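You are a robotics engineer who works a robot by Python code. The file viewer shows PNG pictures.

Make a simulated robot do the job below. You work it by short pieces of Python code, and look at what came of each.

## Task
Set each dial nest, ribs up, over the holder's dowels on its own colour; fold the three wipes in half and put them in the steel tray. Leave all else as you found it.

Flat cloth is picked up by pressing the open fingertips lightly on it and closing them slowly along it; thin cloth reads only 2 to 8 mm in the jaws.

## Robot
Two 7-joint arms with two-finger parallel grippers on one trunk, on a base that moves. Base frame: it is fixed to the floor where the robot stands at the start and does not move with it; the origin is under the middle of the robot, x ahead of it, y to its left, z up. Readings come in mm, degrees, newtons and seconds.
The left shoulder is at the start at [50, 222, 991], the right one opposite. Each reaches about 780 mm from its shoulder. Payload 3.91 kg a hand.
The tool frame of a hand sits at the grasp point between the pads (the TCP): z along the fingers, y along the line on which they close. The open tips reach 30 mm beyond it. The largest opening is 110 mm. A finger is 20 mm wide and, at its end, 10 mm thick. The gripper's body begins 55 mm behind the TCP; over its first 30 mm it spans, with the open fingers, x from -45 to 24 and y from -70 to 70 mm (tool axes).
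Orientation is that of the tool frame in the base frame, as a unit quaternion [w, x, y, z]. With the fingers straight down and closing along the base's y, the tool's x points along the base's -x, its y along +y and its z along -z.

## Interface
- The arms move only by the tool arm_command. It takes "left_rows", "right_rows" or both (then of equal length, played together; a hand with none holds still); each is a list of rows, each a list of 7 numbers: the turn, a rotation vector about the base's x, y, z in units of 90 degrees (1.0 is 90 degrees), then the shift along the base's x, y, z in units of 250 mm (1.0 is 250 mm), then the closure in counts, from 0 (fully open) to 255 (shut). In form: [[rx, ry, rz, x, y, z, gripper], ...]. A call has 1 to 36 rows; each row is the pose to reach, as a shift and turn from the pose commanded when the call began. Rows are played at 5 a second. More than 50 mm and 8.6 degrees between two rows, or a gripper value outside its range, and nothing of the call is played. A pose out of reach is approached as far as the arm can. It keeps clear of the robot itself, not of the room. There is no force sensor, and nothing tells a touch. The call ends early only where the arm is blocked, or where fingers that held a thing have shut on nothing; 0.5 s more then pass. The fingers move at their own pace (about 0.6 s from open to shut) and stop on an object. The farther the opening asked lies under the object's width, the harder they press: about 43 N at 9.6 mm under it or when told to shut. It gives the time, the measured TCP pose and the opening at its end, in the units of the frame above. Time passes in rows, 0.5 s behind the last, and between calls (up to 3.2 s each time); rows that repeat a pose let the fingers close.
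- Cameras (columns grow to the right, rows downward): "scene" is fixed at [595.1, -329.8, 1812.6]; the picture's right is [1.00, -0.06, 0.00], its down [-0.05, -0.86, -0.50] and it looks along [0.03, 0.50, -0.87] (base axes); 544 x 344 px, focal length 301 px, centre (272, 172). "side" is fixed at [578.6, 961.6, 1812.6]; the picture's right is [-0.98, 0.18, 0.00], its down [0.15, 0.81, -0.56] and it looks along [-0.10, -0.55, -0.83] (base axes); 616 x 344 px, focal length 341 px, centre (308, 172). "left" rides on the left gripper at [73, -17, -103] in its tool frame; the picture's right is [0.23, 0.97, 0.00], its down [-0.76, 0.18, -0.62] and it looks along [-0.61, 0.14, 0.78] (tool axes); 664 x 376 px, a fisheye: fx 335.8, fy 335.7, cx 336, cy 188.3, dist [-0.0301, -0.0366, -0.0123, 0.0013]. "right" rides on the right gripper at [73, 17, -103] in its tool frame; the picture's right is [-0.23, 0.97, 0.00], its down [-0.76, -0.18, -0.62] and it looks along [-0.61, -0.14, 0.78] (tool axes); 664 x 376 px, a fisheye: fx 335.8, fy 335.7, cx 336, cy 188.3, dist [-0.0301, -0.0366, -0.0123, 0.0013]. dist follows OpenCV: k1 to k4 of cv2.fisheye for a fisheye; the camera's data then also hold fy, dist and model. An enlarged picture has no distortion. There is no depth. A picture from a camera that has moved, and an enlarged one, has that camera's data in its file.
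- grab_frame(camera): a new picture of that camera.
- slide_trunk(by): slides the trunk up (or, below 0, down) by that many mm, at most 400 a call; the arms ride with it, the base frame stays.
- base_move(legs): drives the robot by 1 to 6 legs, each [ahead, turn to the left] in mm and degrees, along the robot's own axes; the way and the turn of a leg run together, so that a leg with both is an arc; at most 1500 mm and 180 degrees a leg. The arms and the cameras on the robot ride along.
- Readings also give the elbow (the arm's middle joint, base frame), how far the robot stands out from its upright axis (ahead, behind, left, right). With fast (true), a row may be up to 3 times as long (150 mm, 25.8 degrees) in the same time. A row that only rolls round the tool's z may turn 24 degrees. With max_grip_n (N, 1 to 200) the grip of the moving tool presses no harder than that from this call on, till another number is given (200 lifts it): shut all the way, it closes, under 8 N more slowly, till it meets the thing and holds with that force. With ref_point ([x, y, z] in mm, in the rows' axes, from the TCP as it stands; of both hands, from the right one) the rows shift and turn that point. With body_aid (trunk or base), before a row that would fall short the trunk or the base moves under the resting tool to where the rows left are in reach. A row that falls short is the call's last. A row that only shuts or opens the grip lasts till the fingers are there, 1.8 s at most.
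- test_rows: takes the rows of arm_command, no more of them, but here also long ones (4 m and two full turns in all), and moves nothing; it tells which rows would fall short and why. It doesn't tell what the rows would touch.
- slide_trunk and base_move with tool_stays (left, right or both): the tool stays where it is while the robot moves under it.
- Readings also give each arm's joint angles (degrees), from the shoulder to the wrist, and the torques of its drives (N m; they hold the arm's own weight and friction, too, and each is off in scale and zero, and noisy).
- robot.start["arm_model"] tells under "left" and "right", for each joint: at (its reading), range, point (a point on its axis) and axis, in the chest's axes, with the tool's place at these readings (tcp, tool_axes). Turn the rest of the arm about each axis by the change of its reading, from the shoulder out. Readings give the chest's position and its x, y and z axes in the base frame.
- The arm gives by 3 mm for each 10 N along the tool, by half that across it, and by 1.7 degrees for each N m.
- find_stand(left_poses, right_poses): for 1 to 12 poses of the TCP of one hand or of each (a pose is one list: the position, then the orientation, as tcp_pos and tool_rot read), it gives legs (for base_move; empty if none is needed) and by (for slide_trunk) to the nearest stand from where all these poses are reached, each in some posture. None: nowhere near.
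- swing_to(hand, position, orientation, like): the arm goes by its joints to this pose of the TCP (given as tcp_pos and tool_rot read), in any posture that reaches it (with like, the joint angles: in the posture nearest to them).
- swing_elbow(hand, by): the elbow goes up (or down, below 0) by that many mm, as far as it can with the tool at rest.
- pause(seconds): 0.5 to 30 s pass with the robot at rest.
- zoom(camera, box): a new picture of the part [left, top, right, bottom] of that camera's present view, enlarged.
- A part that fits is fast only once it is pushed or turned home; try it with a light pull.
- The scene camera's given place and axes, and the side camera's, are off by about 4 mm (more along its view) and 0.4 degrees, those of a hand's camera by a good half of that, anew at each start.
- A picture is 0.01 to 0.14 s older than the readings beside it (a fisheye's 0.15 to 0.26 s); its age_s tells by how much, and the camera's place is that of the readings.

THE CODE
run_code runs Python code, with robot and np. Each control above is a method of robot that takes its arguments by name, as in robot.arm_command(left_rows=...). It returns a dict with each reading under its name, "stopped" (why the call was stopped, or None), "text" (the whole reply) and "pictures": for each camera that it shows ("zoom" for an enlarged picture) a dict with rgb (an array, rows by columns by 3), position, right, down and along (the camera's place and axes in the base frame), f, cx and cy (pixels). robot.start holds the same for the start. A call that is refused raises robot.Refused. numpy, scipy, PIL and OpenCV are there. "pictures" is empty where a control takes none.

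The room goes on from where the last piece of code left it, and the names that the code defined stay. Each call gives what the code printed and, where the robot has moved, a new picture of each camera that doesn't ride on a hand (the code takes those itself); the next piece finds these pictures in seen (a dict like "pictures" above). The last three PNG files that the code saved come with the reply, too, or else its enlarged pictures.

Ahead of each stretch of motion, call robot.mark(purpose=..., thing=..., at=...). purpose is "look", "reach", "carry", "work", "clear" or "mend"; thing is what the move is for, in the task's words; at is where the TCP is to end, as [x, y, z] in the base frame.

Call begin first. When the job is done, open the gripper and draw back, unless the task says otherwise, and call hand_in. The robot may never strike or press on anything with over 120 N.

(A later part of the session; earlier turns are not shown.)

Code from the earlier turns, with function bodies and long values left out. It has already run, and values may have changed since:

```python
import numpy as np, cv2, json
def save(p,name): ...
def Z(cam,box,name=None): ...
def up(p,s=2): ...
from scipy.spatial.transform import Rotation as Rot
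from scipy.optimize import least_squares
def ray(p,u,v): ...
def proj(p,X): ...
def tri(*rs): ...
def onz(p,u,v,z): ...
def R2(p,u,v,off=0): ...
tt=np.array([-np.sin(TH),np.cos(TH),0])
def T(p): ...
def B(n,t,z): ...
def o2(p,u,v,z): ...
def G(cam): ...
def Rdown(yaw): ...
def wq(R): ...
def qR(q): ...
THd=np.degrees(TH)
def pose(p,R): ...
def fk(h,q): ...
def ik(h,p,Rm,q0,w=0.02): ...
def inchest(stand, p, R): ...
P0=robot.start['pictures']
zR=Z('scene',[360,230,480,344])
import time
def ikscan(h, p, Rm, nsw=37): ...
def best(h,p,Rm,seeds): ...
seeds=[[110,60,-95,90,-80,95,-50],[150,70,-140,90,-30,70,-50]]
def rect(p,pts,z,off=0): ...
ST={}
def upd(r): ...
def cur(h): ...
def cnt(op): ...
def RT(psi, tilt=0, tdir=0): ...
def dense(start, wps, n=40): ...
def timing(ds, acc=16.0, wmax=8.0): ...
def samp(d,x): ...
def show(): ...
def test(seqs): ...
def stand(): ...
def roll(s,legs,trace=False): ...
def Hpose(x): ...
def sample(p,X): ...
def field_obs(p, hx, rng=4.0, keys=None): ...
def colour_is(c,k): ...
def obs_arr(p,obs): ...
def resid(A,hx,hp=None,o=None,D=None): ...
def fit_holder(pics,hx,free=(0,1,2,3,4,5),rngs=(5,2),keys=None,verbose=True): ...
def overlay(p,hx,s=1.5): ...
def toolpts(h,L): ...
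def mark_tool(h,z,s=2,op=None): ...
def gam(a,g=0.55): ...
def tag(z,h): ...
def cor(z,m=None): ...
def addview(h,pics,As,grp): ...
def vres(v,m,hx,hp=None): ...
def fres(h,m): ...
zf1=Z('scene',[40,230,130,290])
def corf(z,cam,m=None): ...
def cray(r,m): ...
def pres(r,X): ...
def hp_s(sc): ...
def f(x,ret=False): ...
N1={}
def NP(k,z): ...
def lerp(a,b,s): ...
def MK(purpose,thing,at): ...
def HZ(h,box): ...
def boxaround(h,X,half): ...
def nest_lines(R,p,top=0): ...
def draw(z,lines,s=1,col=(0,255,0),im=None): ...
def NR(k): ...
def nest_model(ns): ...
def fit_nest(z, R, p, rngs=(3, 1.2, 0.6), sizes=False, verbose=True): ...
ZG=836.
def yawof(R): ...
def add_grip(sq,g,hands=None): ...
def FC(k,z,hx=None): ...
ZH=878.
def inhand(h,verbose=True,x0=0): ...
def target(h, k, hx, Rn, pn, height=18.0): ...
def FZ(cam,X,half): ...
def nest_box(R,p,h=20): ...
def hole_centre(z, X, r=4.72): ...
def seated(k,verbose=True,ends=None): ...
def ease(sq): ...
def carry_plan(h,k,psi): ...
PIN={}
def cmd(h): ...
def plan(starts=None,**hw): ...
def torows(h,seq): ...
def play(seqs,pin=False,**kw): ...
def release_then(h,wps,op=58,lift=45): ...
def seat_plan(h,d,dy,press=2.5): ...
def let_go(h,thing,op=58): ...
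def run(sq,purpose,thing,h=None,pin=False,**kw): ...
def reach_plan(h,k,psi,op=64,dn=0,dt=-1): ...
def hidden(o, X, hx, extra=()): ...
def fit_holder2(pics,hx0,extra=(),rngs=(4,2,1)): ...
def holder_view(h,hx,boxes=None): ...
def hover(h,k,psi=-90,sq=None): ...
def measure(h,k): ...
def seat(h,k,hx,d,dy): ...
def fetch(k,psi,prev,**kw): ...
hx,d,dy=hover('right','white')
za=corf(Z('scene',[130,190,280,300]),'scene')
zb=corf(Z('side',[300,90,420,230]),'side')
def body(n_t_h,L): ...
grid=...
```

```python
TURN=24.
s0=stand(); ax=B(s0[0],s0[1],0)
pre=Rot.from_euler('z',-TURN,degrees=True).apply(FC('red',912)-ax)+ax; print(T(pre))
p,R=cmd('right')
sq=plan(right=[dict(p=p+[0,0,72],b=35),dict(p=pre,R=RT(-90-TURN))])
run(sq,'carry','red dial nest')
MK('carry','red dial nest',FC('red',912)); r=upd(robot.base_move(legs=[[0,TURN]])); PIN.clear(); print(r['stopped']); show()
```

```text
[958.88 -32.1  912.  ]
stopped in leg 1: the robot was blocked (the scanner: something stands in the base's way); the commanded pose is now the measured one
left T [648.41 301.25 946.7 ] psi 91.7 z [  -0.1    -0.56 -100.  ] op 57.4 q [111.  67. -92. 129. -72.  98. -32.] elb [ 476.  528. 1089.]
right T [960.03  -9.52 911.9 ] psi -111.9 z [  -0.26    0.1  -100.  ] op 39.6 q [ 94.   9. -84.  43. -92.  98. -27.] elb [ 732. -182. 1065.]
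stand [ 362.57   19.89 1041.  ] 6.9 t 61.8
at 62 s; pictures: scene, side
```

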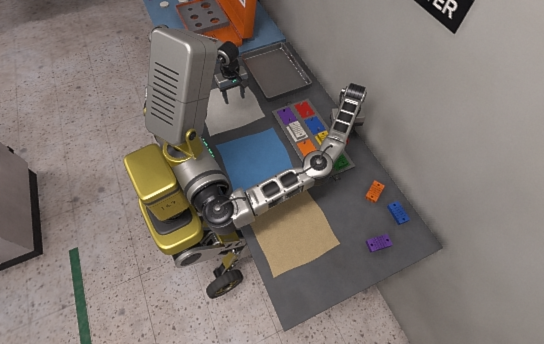

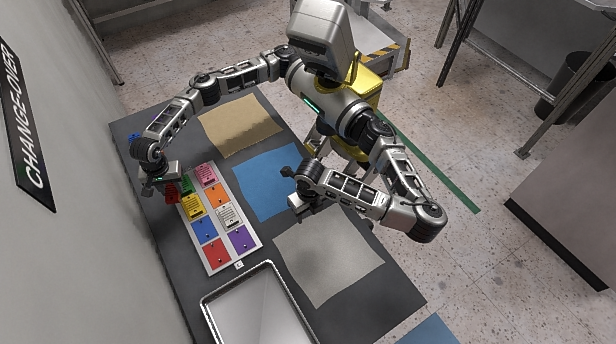

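```python
def fs(left=None,right=None):
    kw={}
    if left: kw['left_poses']=left
    if right: kw['right_poses']=right
    r=robot.find_stand(**kw)
    if r.get('legs') is None: print(r['text']); return
    print(r['legs'],r['by'],'->',roll(stand(),r['legs']),ST['chest position'][2]+r['by'])
    return r
pr_=lambda k:[pose(FC(k,z),RT(-90)) for z in(848,900)]
pk=lambda k:[pose(NP(k,z),RT(N1[k][1]-180)) for z in(836,890)]
print('red');fs(right=pr_('red'))
print('blue pick');fs(right=pk('blue'))
print('blue both');fs(right=pk('blue')+pr_('blue'))
print('orange both');fs(right=pk('orange')+pr_('orange'))
print('purple both');fs(right=pk('purple')+pr_('purple'))
print('all');fs(right=pk('purple')+pr_('purple')+pk('blue')+pr_('red')+pk('orange'))
print(ST['stands out'],ST['trunk travel left (down, up)'])
za=corf(Z('scene',[160,210,280,310]),'scene'); zb=corf(Z('side',[290,110,400,220]),'side')
save(up(za),'a.png'); save(up(zb),'b.png')
```

```text
red
[[0.0, -45.0], [-106.1, 0.0], [0.0, 105.0]] 0.0 -> [279.1   85.38  66.88] 1041.0
blue pick
[[0.0, -80.5], [912.4, 0.0], [0.0, 170.5]] 0.0 -> [ 619.88 -855.48   96.88] 1041.0
blue both
legs: None
by: None
orange both
[] 0.0 -> [362.57  19.89   6.88] 1041.0
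purple both
[[-75.0, 0.0], [0.0, 30.0]] 0.0 -> [288.11  10.9   36.88] 1041.0
all
legs: None
by: None
[670.0, 290.0, 550.0, 310.0] [-283.0, 199.0]
at 62 s; pictures: scene, side, a.png, b.png
```

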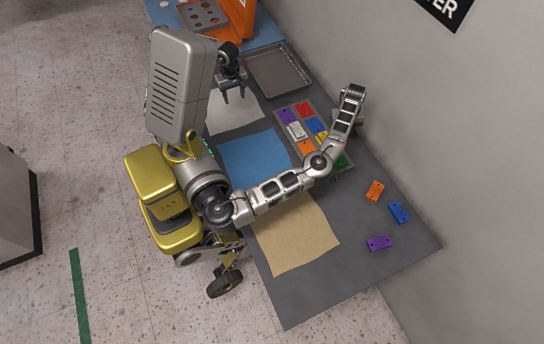

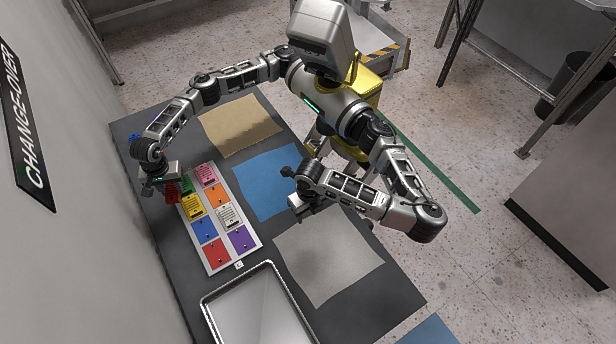

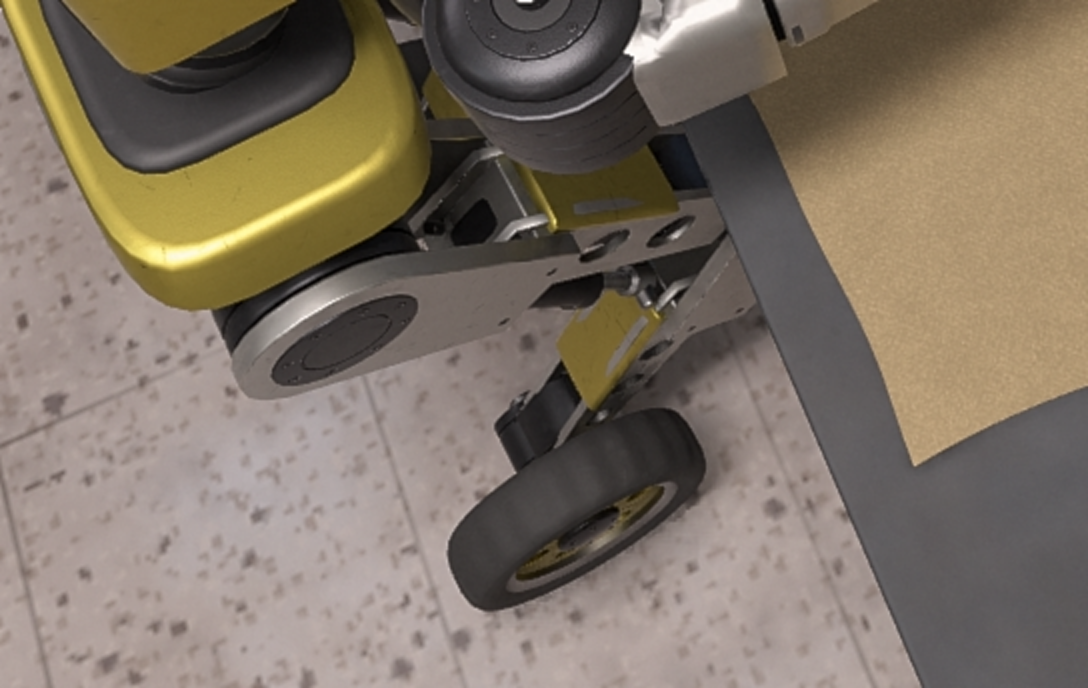

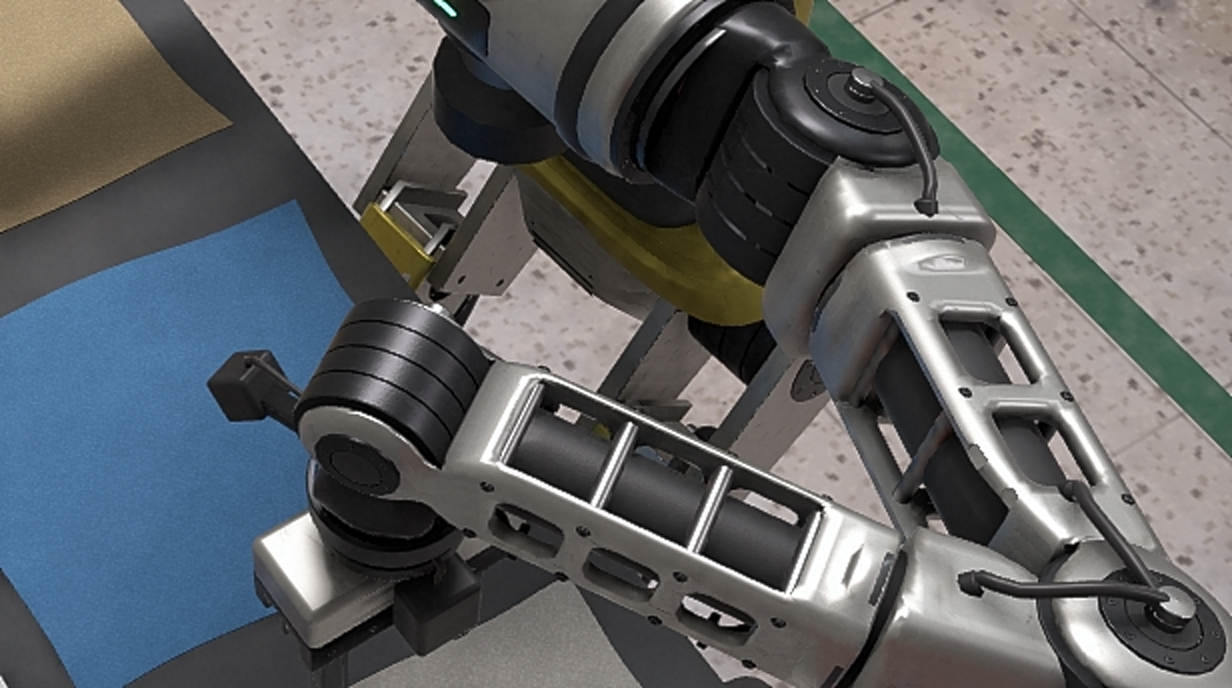

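```python
def pinposes(st):
    Rz=Rot.from_euler('z',THd+st[2],degrees=True); o=B(st[0],st[1],st[3]); out={}
    for h,qs in(('left',[(160,10),(20,30),(100,100),(110,10),(-20,40)]),('right',[(160,10),(125,20),(130,70)])):
        out[h]=[]
        for j1,j2 in qs:
            P,R,_=fk(h,[j1,j2,-90,22,0,0,0]); out[h].append(pose(Rz.apply(P)+o,Rz*Rot.from_matrix(R)))
    return out
s0=stand(); zc=ST['chest position'][2]
for dth,dz in((0,0),(0,-100),(0,-200),(30,0),(30,-50),(30,-100),(30,-150),(30,-200),(30,100),(30,190)):
    print(dth,dz,end=': '); fs(**pinposes([s0[0],s0[1],s0[2]+dth,zc+dz]))
```

```text
0 0: legs: None
by: None
0 -100: legs: None
by: None
0 -200: legs: None
by: None
30 0: legs: None
by: None
30 -50: legs: None
by: None
30 -100: legs: None
by: None
30 -150: legs: None
by: None
30 -200: legs: None
by: None
30 100: legs: None
by: None
30 190: legs: None
by: None
at 62 s; pictures: scene, side
```

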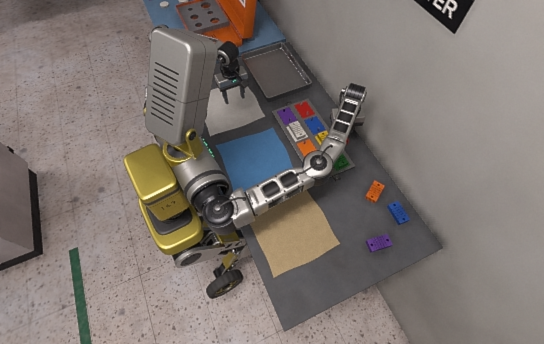

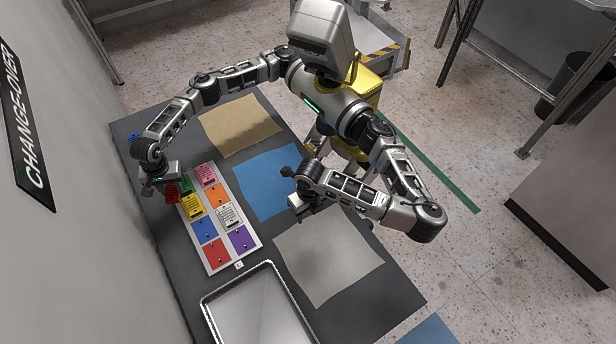

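```python
def pinposes(st,j4=40,L=[(165,10),(10,50),(100,100)],Rr=[(165,10),(110,100)]):
    Rz=Rot.from_euler('z',THd+st[2],degrees=True); o=B(st[0],st[1],st[3]); out={}
    for h,qs in(('left',L),('right',Rr)):
        out[h]=[]
        for j1,j2 in qs:
            P,R,_=fk(h,[j1,j2,-90,j4,-60,50,0]); out[h].append(pose(Rz.apply(P)+o,Rz*Rot.from_matrix(R)))
    return out
pp_=pinposes([s0[0],s0[1],s0[2],zc])
for h in pp_:
    for q in pp_[h]:
        print(h,T(q[:3]),end=' '); fs(**{h:[q]})
fs(**pp_)
```

```text
left [ 693.34   63.1  1612.38] [] 100.0 -> [362.57  19.89   6.88] 1141.0
left [341.16 477.05 408.8 ] [] -200.0 -> [362.57  19.89   6.88] 841.0
left [546.45 895.73 954.92] [[0.0, -90.0], [-150.0, 0.0], [0.0, 90.0]] 0.0 -> [344.6  168.81   6.88] 1041.0
right [ 694.13   56.43 1612.4 ] [] 100.0 -> [362.57  19.89   6.88] 1141.0
right [ 760.62 -785.75  997.41] [[0.0, 63.4], [-167.7, 0.0], [0.0, -63.4]] 0.0 -> [ 305.98 -137.98    6.88] 1041.0
legs: None
by: None
at 62 s; pictures: scene, side
```

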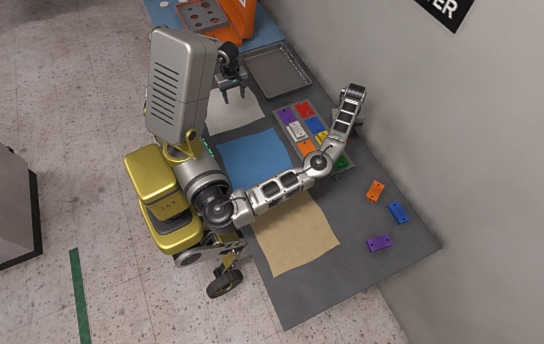

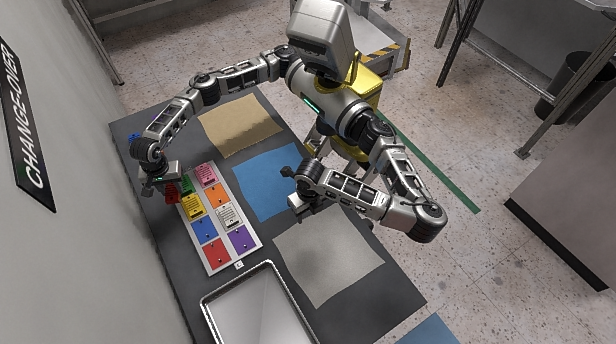

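```python
for dth,dz in((0,0),(0,-100),(30,0),(30,-100),(30,-200),(30,100),(-30,0),(-30,-100),(-30,-200)):
    print(dth,dz,end=': '); fs(**pinposes([s0[0],s0[1],s0[2]+dth,zc+dz],58,L=[(165,10),(10,60),(110,100)],Rr=[(120,100),(130,30)]))
```

```text
0 0: [] 0.0 -> [362.57  19.89   6.88] 1041.0
0 -100: [] -100.0 -> [362.57  19.89   6.88] 941.0
30 0: legs: None
by: None
30 -100: legs: None
by: None
30 -200: legs: None
by: None
30 100: legs: None
by: None
-30 0: legs: None
by: None
-30 -100: legs: None
by: None
-30 -200: legs: None
by: None
at 62 s; pictures: scene, side
```

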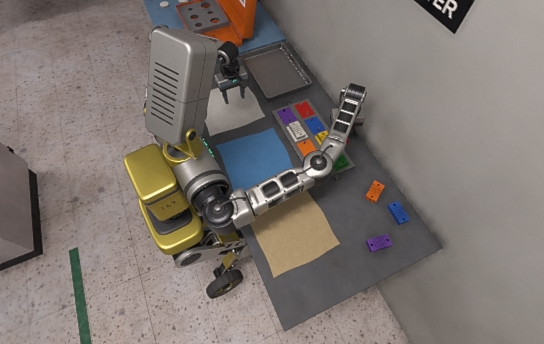

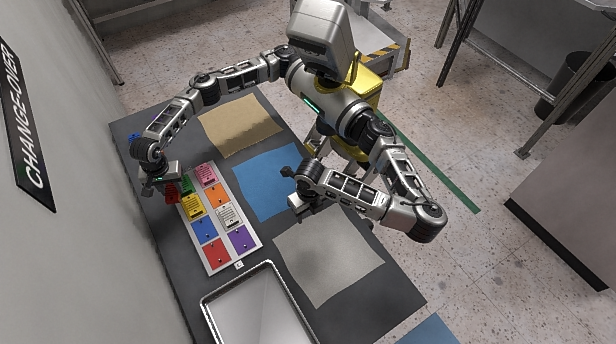

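```python
Rb=Rot.from_euler('z',THd+s0[2],degrees=True); ob=B(s0[0],s0[1],0)
def inrob(r,mir=False):
    o=Rb.inv().apply(r[0]-ob); d=Rb.inv().apply(r[1])
    if mir: o=o*[1,-1,1]; d=d*[1,-1,1]
    return o,d
def ony(r,y): o,d=r; return o+d*(y-o[1])/d[1]
print('pelvis front corner',tri(inrob(R2(za,400,150)),inrob(R2(zb,745,275),True)))
print('hip',tri(inrob(R2(za,345,340)),inrob(R2(zb,805,380),True)))
for y in(-150,-170,-190): print('hip on y',y,ony(inrob(R2(za,345,340)),y),'pelvis',ony(inrob(R2(za,400,150)),y),'thigh cover',ony(inrob(R2(za,548,228)),y))
print('waist disc',[ony(inrob(R2(zb,437,115)),y) for y in(-20,0,20)])
print('wheel',[ (lambda r:r[0]+r[1]*(z-r[0][2])/r[1][2])(inrob(R2(za,590,528))) for z in(90,110,130)])
```

```text
pelvis front corner (array([ -36.32, -136.45,  808.93]), [3.4682044207944767, 3.468204420794396])
hip (array([-116.27, -147.35,  635.11]), [2.5128865449068085, 2.5128865449068063])
hip on y -150 [-114.65 -150.    650.43] pelvis [ -34.52 -150.    850.27] thigh cover [   9.72 -150.    642.74]
hip on y -170 [-108.7  -170.    708.14] pelvis [ -32.55 -170.    898.03] thigh cover [   9.49 -170.    700.82]
hip on y -190 [-102.75 -190.    765.84] pelvis [ -30.59 -190.    945.79] thigh cover [   9.25 -190.    758.91]
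waist disc [array([ 68.27, -20.  , 883.01]), array([ 85.77,   0.  , 913.45]), array([103.28,  20.  , 943.89])]
wheel [array([ -68.11, -191.74,   90.  ]), array([ -67.26, -195.92,  110.  ]), array([ -66.41, -200.11,  130.  ])]
at 62 s; pictures: none, as the robot has not moved
```

```python
def probe(i,j,dth,dz=0):
    h=np.radians(s0[2]); n=s0[0]+75*(i*np.cos(h)-j*np.sin(h)); t=s0[1]+75*(i*np.sin(h)+j*np.cos(h))
    P=pinposes([n,t,s0[2]+dth,zc+dz],58,L=[(165,10),(10,60),(110,100)],Rr=[(150,100),(150,30)] if dth>10 else [(120,100),(130,30)])
    r=robot.find_stand(left_poses=P['left'],right_poses=P['right'])
    got=None if r.get('legs') is None else (roll(s0,r['legs']).round(0).tolist(),r['by'])
    print('ask',round(n),round(t),round(s0[2]+dth),dz,'->',got)
t0=time.time()
for dth in(30,60):
    for i,j in((-1,1),(-1,0),(-1,-1),(-1,-2),(-1,-3),(0,4),(0,3),(0,2)): probe(i,j,dth)
for i,j in((0,1),(0,-1),(0,-2),(1,3)): probe(i,j,0)
print(time.time()-t0)
```

```text
ask 279 85 37 0 -> ([279.0, 85.0, 37.0], 0.0)
ask 288 11 37 0 -> ([288.0, 11.0, 37.0], 0.0)
ask 297 -64 37 0 -> None
ask 306 -138 37 0 -> None
ask 315 -212 37 0 -> None
ask 327 318 37 0 -> None
ask 336 243 37 0 -> None
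ask 345 169 37 0 -> None
ask 279 85 67 0 -> ([279.0, 85.0, 67.0], 0.0)
ask 288 11 67 0 -> None
ask 297 -64 67 0 -> None
ask 306 -138 67 0 -> None
ask 315 -212 67 0 -> None
ask 327 318 67 0 -> None
ask 336 243 67 0 -> None
ask 345 169 67 0 -> None
ask 354 94 7 0 -> None
ask 372 -55 7 0 -> None
ask 381 -129 7 0 -> None
ask 410 252 7 0 -> None
4.815922260284424
at 62 s; pictures: scene, side
```

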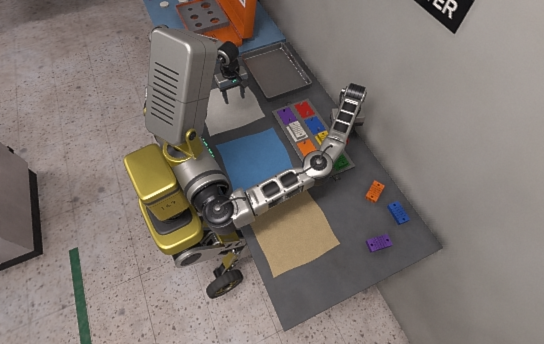

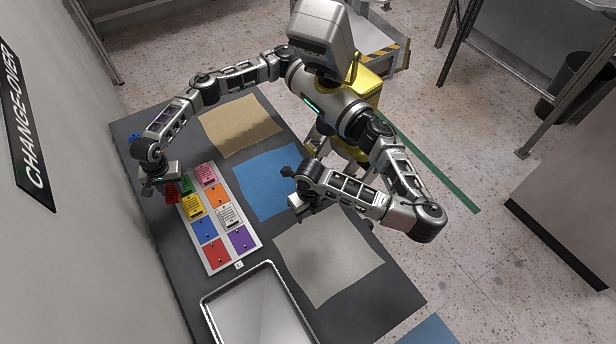

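```python
for dz in(-100,-200,100):
    for i,j in((-1,0),(-1,-1),(-1,-3),(0,2)): probe(i,j,30,dz)
for dz in(-100,-200):
    for i,j in((0,1),(0,-2),(1,3)): probe(i,j,0,dz)
```

```text
ask 288 11 37 -100 -> ([288.0, 11.0, 37.0], -100.0)
ask 297 -64 37 -100 -> None
ask 315 -212 37 -100 -> None
ask 345 169 37 -100 -> None
ask 288 11 37 -200 -> ([288.0, 11.0, 37.0], -200.0)
ask 297 -64 37 -200 -> None
ask 315 -212 37 -200 -> None
ask 345 169 37 -200 -> None
ask 288 11 37 100 -> ([288.0, 11.0, 37.0], 100.0)
ask 297 -64 37 100 -> None
ask 315 -212 37 100 -> None
ask 345 169 37 100 -> None
ask 354 94 7 -100 -> None
ask 381 -129 7 -100 -> None
ask 410 252 7 -100 -> None
ask 354 94 7 -200 -> None
ask 381 -129 7 -200 -> None
ask 410 252 7 -200 -> None
at 62 s; pictures: scene, side
```

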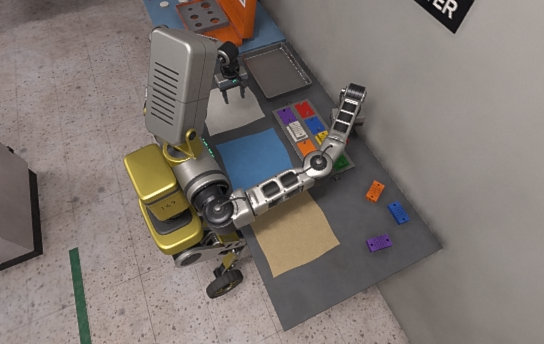

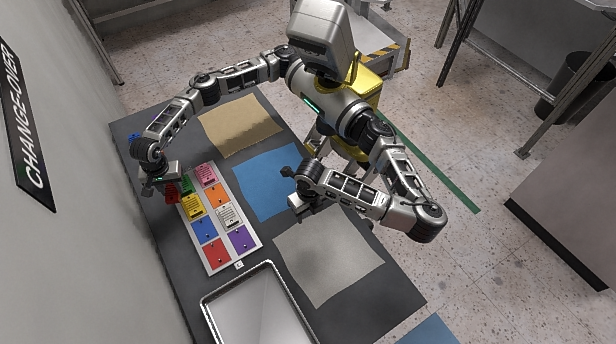

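```python
def remap(ps,stA,stB):
    RA=Rot.from_euler('z',THd+stA[2],degrees=True); oA=B(stA[0],stA[1],stA[3]); RB_=Rot.from_euler('z',THd+stB[2],degrees=True); oB=B(stB[0],stB[1],stB[3])
    Q=RB_*RA.inv(); return [pose(Q.apply(np.array(q[:3])-oA)+oB,Q*qR(q[3:])) for q in ps]
sA=roll([1.41,0.3,-21.6],[[0.0, 11.3], [382.4, 0.0], [0.0, 48.7]]); sB=roll([1.41,0.3,-21.6],[[0.0, 59.0], [437.3, 0.0], [0.0, 1.0]]); print(sA,sB)
me=[*s0,zc]
fs(right=remap([pose(B(1007,-344,842),Rdown(THd+86.6))],[*sA,991.3],me))
fs(right=remap([pose(B(929,-60,855),Rdown(THd+90)),pose(B(929,212,855),Rdown(THd+90))],[*sB,991.3],me))
```

```text
[377.65 -68.07  38.4 ] [348.81 265.91  38.4 ]
[] 0.0 -> [362.57  19.89   6.88] 1041.0
[] 0.0 -> [362.57  19.89   6.88] 1041.0
at 62 s; pictures: scene, side
```

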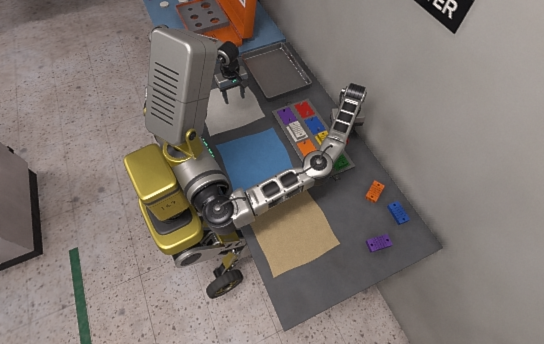

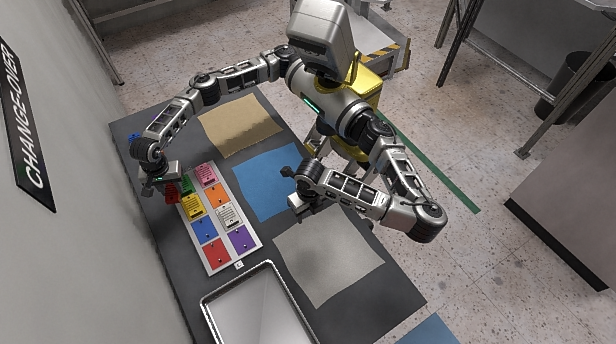

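```python
def ext(th): th=np.radians(abs(th)); return 5+107.5*np.cos(th)+162*np.sin(th)
def shoulder(st,sg=-1): th=np.radians(st[2]); return np.array([st[0]+50*np.cos(th)-sg*222*np.sin(th),st[1]+50*np.sin(th)+sg*222*np.cos(th)])
for th in(50,55,60,65,70):
    for t in(-20,-40,-60,-80):
        st=[480-ext(th)+2,t,th]; S=shoulder(st); o=''
        for nm,p in(('redP',T(FC('red',878))),('blue',T(NP('blue',836))),('purple',T(NP('purple',836))),('orange',T(NP('orange',836)))):
            d=p[:2]-S; D=np.hypot(np.linalg.norm(d),p[2]+190-1041); a=np.degrees(np.arccos(min(1,(D*D+298.2**2-288.7**2)/(2*D*298.2))))
            o+=' %s D%.0f j2~%.0f'%(nm,D,th-np.degrees(np.arctan2(d[1],d[0]))+a)
        print(np.round(st),o)
```

```text
[284. -20.  50.]  redP D559 j2~30 blue D566 j2~88 purple D488 j2~119 orange D507 j2~93
[284. -40.  50.]  redP D571 j2~24 blue D559 j2~89 purple D476 j2~119 orange D502 j2~92
[284. -60.  50.]  redP D584 j2~15 blue D552 j2~89 purple D465 j2~119 orange D499 j2~90
[284. -80.  50.]  redP D597 j2~8 blue D546 j2~89 purple D455 j2~118 orange D496 j2~88
[283. -20.  55.]  redP D542 j2~41 blue D567 j2~95 purple D493 j2~125 orange D504 j2~101
[283. -40.  55.]  redP D554 j2~36 blue D559 j2~96 purple D481 j2~125 orange D499 j2~100
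[283. -60.  55.]  redP D567 j2~30 blue D551 j2~96 purple D469 j2~125 orange D495 j2~98
[283. -80.  55.]  redP D580 j2~22 blue D545 j2~96 purple D458 j2~125 orange D491 j2~96
[283. -20.  60.]  redP D525 j2~51 blue D569 j2~101 purple D499 j2~131 orange D503 j2~108
[283. -40.  60.]  redP D537 j2~46 blue D560 j2~102 purple D486 j2~132 orange D497 j2~107
[283. -60.  60.]  redP D549 j2~41 blue D552 j2~103 purple D474 j2~132 orange D492 j2~106
[283. -80.  60.]  redP D562 j2~36 blue D544 j2~103 purple D463 j2~132 orange D488 j2~104
[285. -20.  65.]  redP D509 j2~60 blue D572 j2~107 purple D507 j2~137 orange D503 j2~116
[285. -40.  65.]  redP D520 j2~56 blue D563 j2~109 purple D493 j2~138 orange D496 j2~115
[285. -60.  65.]  redP D532 j2~52 blue D554 j2~110 purple D480 j2~138 orange D490 j2~114
[285. -80.  65.]  redP D545 j2~47 blue D545 j2~110 purple D468 j2~138 orange D485 j2~112
[288. -20.  70.]  redP D493 j2~70 blue D576 j2~112 purple D515 j2~143 orange D504 j2~123
[288. -40.  70.]  redP D504 j2~66 blue D566 j2~114 purple D501 j2~144 orange D496 j2~122
[288. -60.  70.]  redP D515 j2~62 blue D557 j2~116 purple D488 j2~144 orange D490 j2~121
[288. -80.  70.]  redP D527 j2~57 blue D548 j2~117 purple D475 j2~145 orange D484 j2~120
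at 62 s; pictures: none, as the robot has not moved
```

```python
from scipy.optimize import minimize
print('cabinet corner',T(o2(corf(zf1,'scene'),65,275,0)), 'other side',[T(onz(corf(P0['side'],'side'),u,v,0)).round(0) for u,v in((408,66),(440,85),(518,155),(435,45))])
def leg_opt(s,tg,x0,lim=483,wt=(1,1,6),free0=12):
    def c(x):
        tr=roll(s,np.reshape(x,(-1,2)),True); v=tr[:,0]+ext(tr[:,2])-lim
        return tr,v
    def f(x):
        tr,v=c(x); L=np.reshape(x,(-1,2))
        return np.r_[(tr[-1]-tg)*wt,3*np.maximum(v[50 if free0 else 0:],0),3*np.maximum(v[:50]-free0,0),0.01*L[:,0],0.03*L[:,1]]
    r=least_squares(f,x0); tr,v=c(r.x); return np.reshape(r.x,(-1,2)).round(1).tolist(),tr,v
legs,tr,v=leg_opt(stand(),np.array([283,-20,57]),[-20,0,-40,20,-30,30],wt=(1,0.3,3))
print(legs,tr[-1],v[::10].round(0))
```

```text
cabinet corner [-625.63  477.27   -0.  ] other side [array([-990., -792.,    0.]), array([-1050.,  -491.,     0.]), array([-1006.,   276.,    -0.]), array([-1368.,  -876.,     0.])]
[[-74.4, 30.3], [-11.3, 8.7], [-5.0, 11.2]] [282.87 -19.02  57.  ] [11. 11. 10.  8.  4. -0.  0. -0. -0. -1. -1. -0. -0. -0. -0.]
at 62 s; pictures: none, as the robot has not moved
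```

```python
legs=[[-76,27],[-12,23]]; tr=roll(stand(),legs,True); print(tr[-1],(tr[:,0]+ext(tr[:,2]))[::10].round(0))
s1=tr[-1]; p,R=cur('right'); q=Rot.from_euler('z',50,degrees=True).apply(p-B(s0[0],s0[1],0))+B(s1[0],s1[1],0); print(T(q))
MK('carry','red dial nest',q); r=upd(robot.base_move(legs=legs)); PIN.clear(); print(r['stopped']); show()
```

```text
[283.61 -14.82  56.88] [494. 492. 489. 486. 481. 477. 480. 483. 484. 484.]
[690.18 423.96 911.9 ]
None
left T [254.2  389.51 946.8 ] psi 141.6 z [   0.25   -0.37 -100.  ] op 57.4 q [111.  67. -92. 129. -72.  98. -32.] elb [ -32.  403. 1088.]
right T [693.08 426.82 912.  ] psi -62.1 z [  -0.42   -0.16 -100.  ] op 39.6 q [ 94.   9. -84.  43. -92.  98. -27.] elb [ 677.  141. 1065.]
stand [ 280.1   -14.78 1041.  ] 56.8 t 64.8
at 65 s; pictures: scene, side
```

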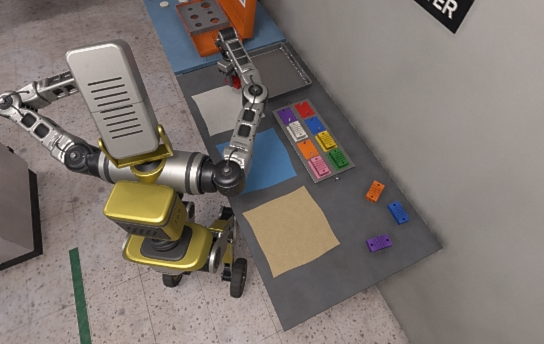

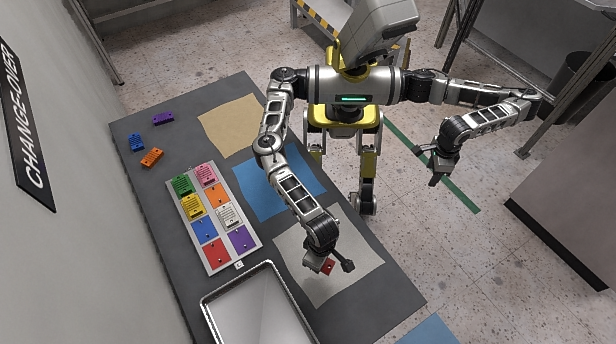

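```python
sq=ease(plan(right=[dict(p=FC('red',ZH+32),R=RT(-90),b=24),dict(p=FC('red',ZH),R=RT(-90))]))
hx,d,dy=hover('right','red',sq=sq)
```

```text
left T [253.75 389.47 946.7 ] psi 141.6 z [   0.25   -0.37 -100.  ] op 57.4 q [111.  67. -92. 129. -72.  98. -32.] elb [ -32.  403. 1088.]
right T [927.29 216.33 877.9 ] psi -89.9 z [   0.67   -0.27 -100.  ] op 39.6 q [ 90.  49. -83.  58. -94.  95. -25.] elb [ 786.  -35. 1042.]
stand [ 280.01  -14.74 1041.  ] 56.8 t 67.8
holder [887.63  75.39 810.84   0.25  -0.57  -0.07] n 131 med res 0.032
nest [928.53 215.6  860.33] yaw 89.96 size [ 4.78 37.78 19.98] n 112 med 0.060
  in hand [-0.69  1.12 17.58] yaw 0.12
need (n,t,z) [  0.85   0.58 -29.06] yaw -0.03
at 68 s; pictures: scene, side, a.png
```

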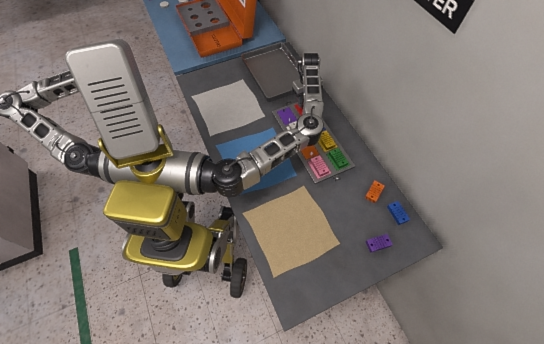

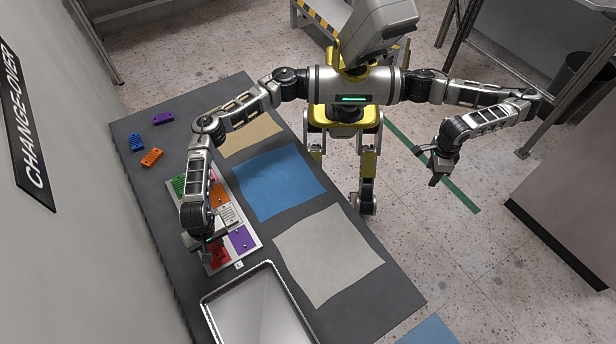

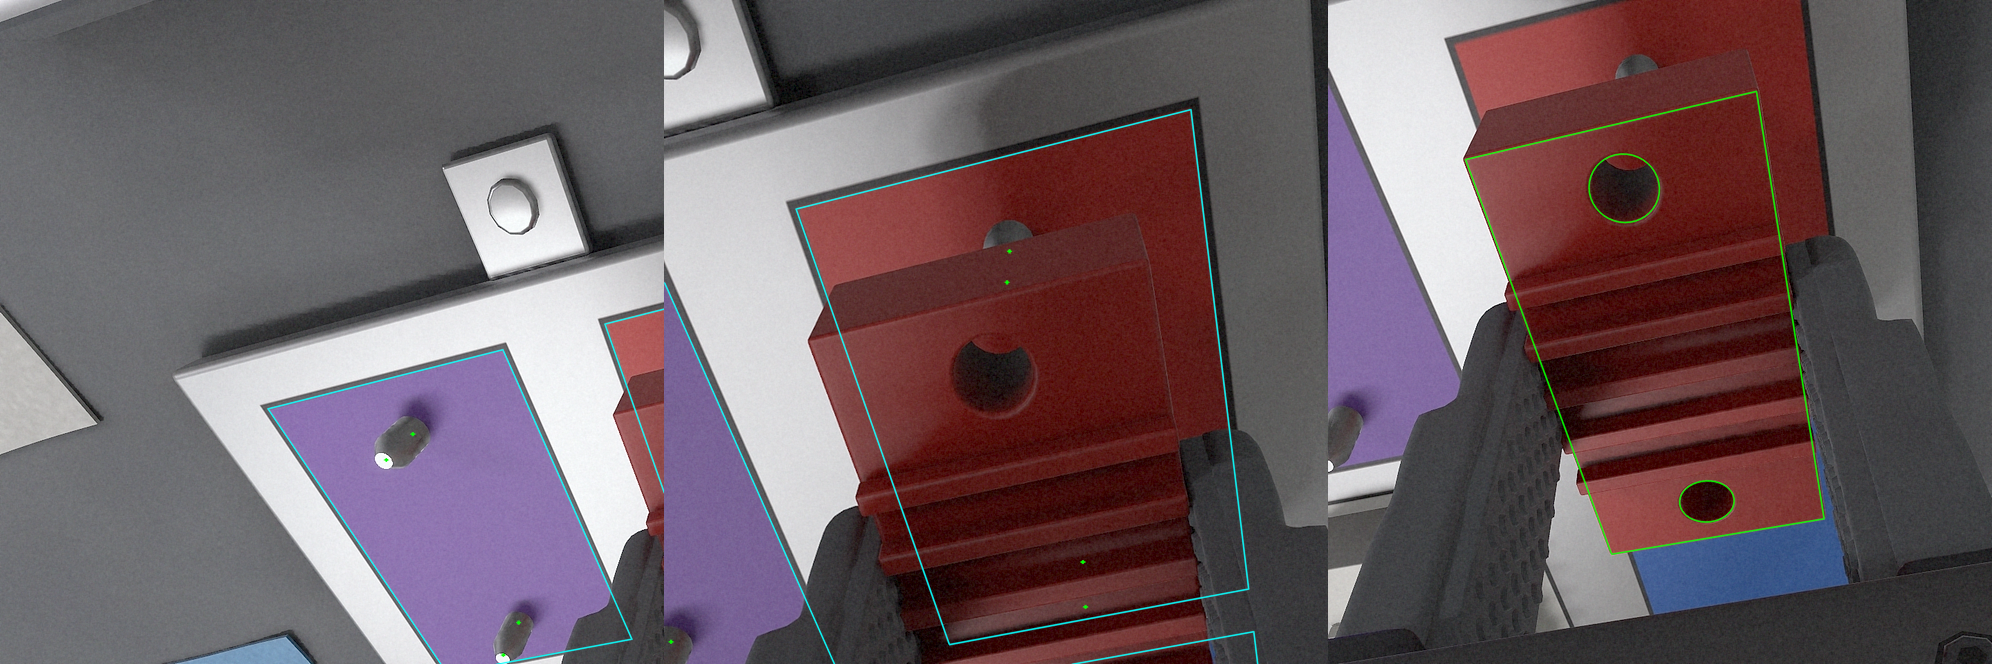

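```python
print(seat('right','red',hx,d,dy))
def RN(psi,tilt): return RT(psi,tilt,psi)   # fingers leaned about the closing axis, away from the camera
for tilt in(0,10):
    p,R=cmd('right'); g=NP('blue',ZG)-1*tt; psi=N1['blue'][1]-180
    g=g-RN(psi,tilt).apply([0,0,18])+[0,0,-18]
    sq=plan(right=[dict(p=p+[0,0,58],b=26),dict(p=g+[0,0,62],R=RN(psi,tilt),g=62,b=30),dict(p=g+[0,0,22],b=1),dict(p=g,v=18)])
    print(tilt,len(sq['right'])); test(sq)
    print(best('right',*inchest([*stand(),1041],T(g+[0,0,62]),Rot.from_euler('z',-THd,degrees=True)*RN(psi,tilt)),seeds[:1]))
```

```text
aim [928.14 216.9  846.34] got [928.39 217.19 847.9 ] torque [14.48, -0.16, 5.02, 0.66] [12.94, -0.13, 5.01, 0.25]
holder [887.44  75.29 809.17   0.31  -0.49  -0.09] n 107 med res 0.027
nest [929.6  216.43 830.25] yaw 89.91 size [ 4.81 37.88 19.98] n 108 med 0.061
  in hand [-0.76  1.09 17.65] yaw 0.17
need (n,t,z) [-0.11 -0.31 -0.56] yaw -0.00
True
0 19
every row is in reach
(array([ 101.56,   97.45,  -77.9 ,   31.54, -111.14,  100.77,  -97.89]), np.float64(0.039202070309097), array([  30.36, -519.79,    0.27]))
10 19
every row is in reach
(array([  98.96,   99.5 ,  -81.95,   41.91, -113.87,  100.14,  -90.51]), np.float64(0.019907866029424175), array([  20.32, -518.95,   -1.83]))
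at 69 s; pictures: scene, side, s.png
```

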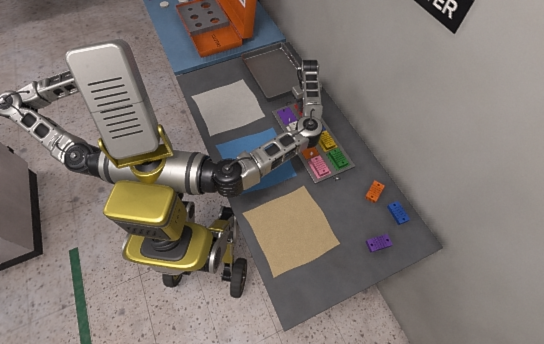

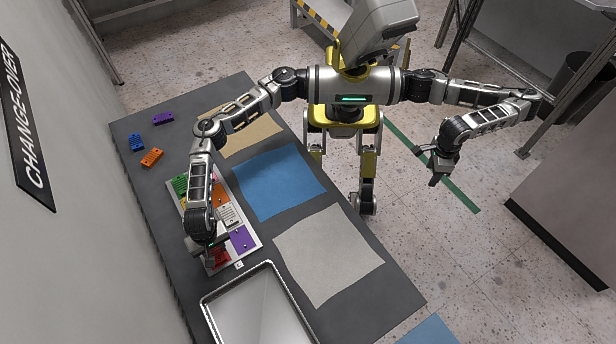

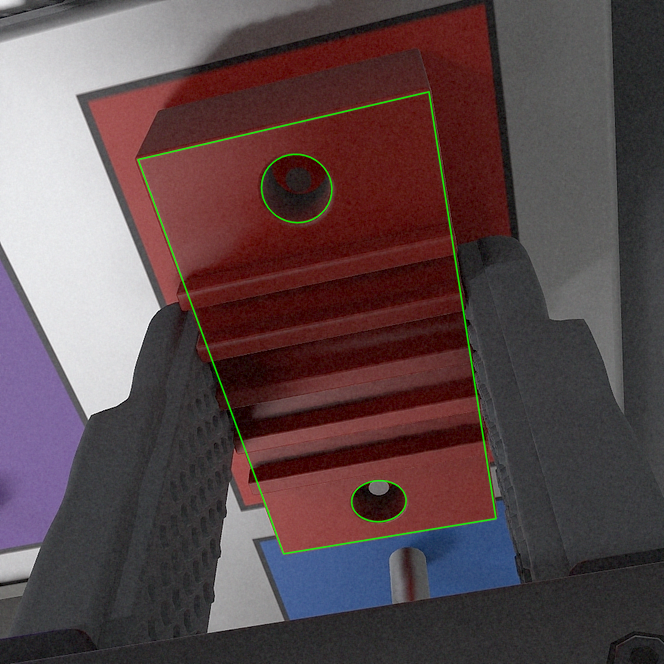

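```python
print('wall',T(o2(corf(zR,'scene'),273,329,0)),T(o2(corf(zR,'scene'),480,686,0)))
fetch('blue',N1['blue'][1]-180,'red',op=60)
hx,d,dy=hover('right','blue')
```

```text
wall [1085.84 -504.05    0.  ] [1080.44 -824.43    0.  ]
opening 39.6
nest [1007.73 -348.56  818.45] yaw 86.35 size [ 4.7  37.91 19.91] n 110 med 0.040
  in hand [-0.9   1.21 18.14] yaw 0.36
left T [253.75 389.47 946.7 ] psi 141.6 z [   0.25   -0.37 -100.  ] op 57.4 q [111.  67. -92. 129. -72.  98. -32.] elb [ -32.  403. 1089.]
right T [928.44 123.   877.2 ] psi -90.2 z [  -0.11   -0.56 -100.  ] op 39.6 q [ 89.  67. -84.  76. -92.  96. -25.] elb [ 790. -128. 1041.]
stand [ 280.01  -14.74 1040.8 ] 56.9 t 79.3
holder [888.03  75.6  810.46   0.26  -0.53  -0.11] n 93 med res 0.076
nest [929.61 121.93 858.83] yaw 89.47 size [ 4.76 37.89 19.97] n 110 med 0.073
  in hand [-0.97  1.19 18.38] yaw 0.36
need (n,t,z) [  0.26   0.54 -28.37] yaw 0.42
at 79 s; pictures: scene, side, a.png
```

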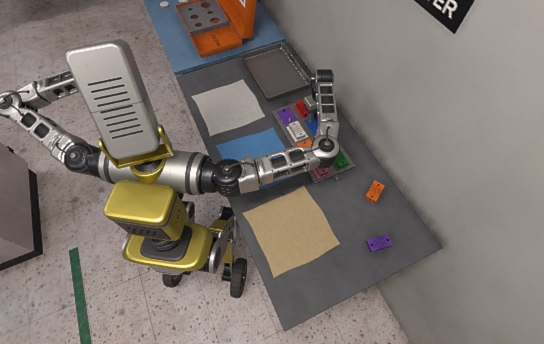

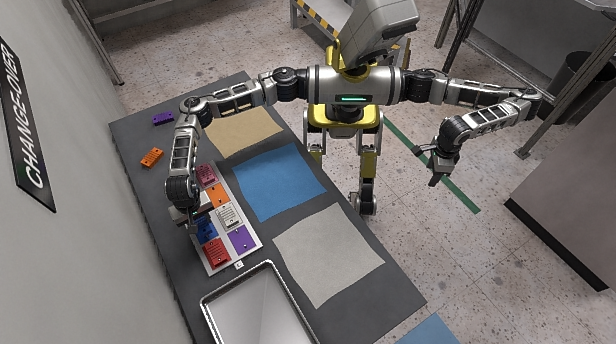

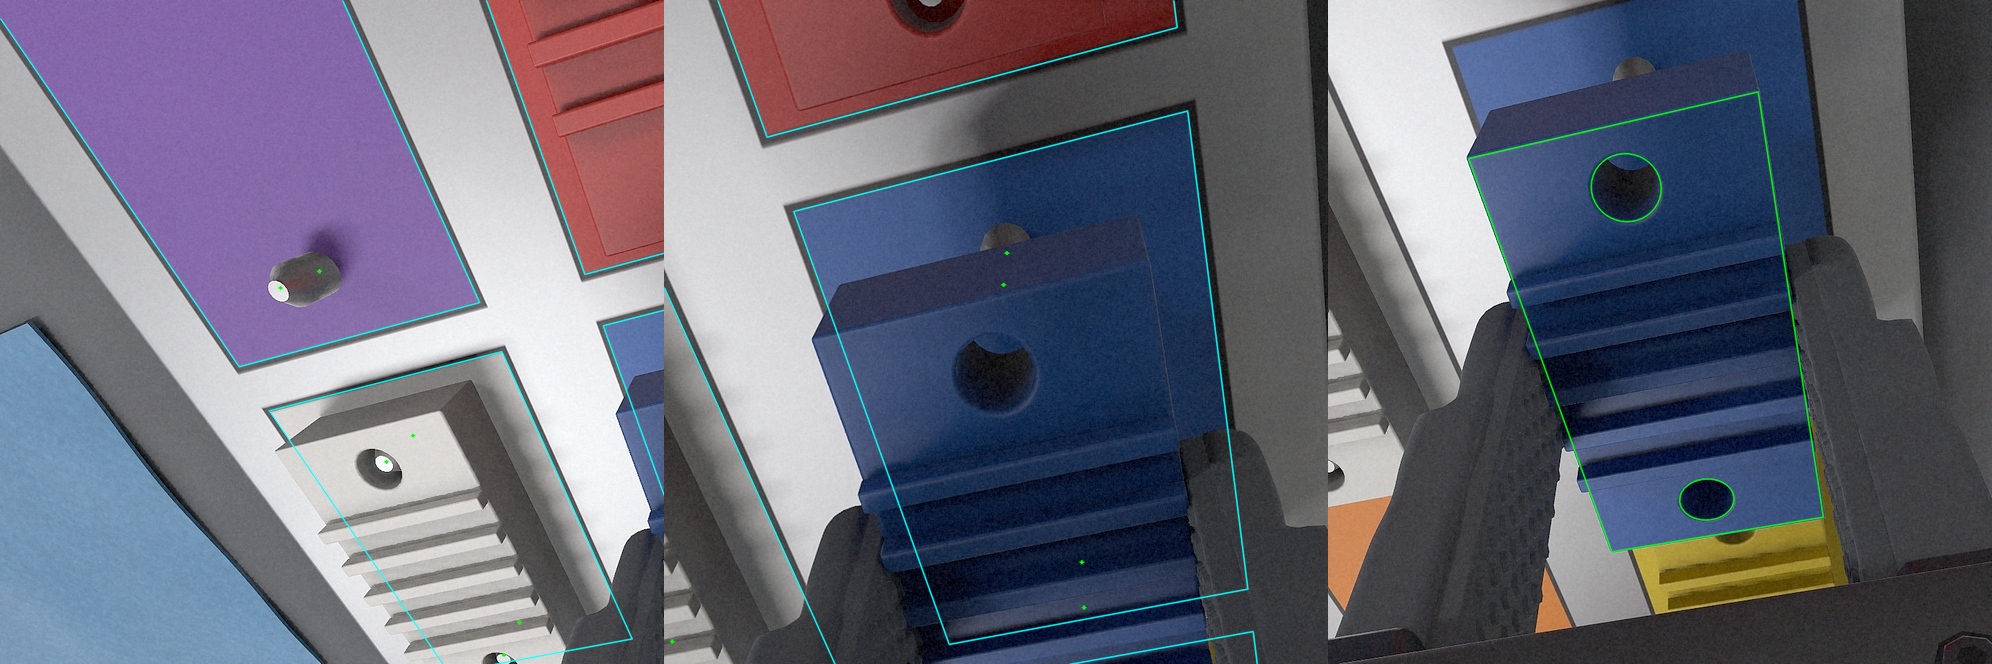

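```python
ok=seat('right','blue',hx,d,dy); print(ok)
if ok:
    fetch('purple',N1['purple'][1]-360,'blue')
    hx,d,dy=hover('right','purple')
```

```text
aim [928.7  123.54 846.33] got [928.46 123.32 849.1 ] torque [10.6, 0.79, 6.15, 0.66] [8.85, 0.86, 5.0, 0.24]
holder [887.6   75.41 809.65   0.61  -0.43  -0.12] n 60 med res 0.057
nest [929.53 122.17 830.8 ] yaw 90.01 size [ 4.75 37.9  19.96] n 109 med 0.073
  in hand [-1.13  1.1  18.3 ] yaw 0.23
need (n,t,z) [ 0.18  0.13 -0.93] yaw -0.13
True
opening 39.6
nest [ 882.04 -412.38  817.92] yaw 171.90 size [ 4.66 37.9  19.98] n 106 med 0.038
  in hand [ 0.6   1.32 17.88] yaw 0.02
left T [253.75 389.47 946.7 ] psi 141.6 z [   0.25   -0.37 -100.  ] op 57.4 q [111.  67. -92. 129. -72.  98. -32.] elb [ -32.  403. 1090.]
right T [843.06 216.43 877.7 ] psi -90.2 z [  -0.56    0.11 -100.  ] op 39.6 q [ 84.  55. -76.  82. -94.  98.  -7.] elb [ 790.  -64. 1028.]
stand [ 280.01  -14.74 1041.7 ] 56.9 t 90.9
holder [887.36  74.63 809.29   0.75  -0.48  -0.  ] n 94 med res 0.026
nest [844.15 215.57 859.81] yaw 89.63 size [ 4.77 37.88 19.98] n 112 med 0.044
  in hand [-0.87  1.19 17.88] yaw 0.20
need (n,t,z) [  1.08  -0.45 -29.64] yaw 0.37
at 91 s; pictures: scene, side, s.png, a.png
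```

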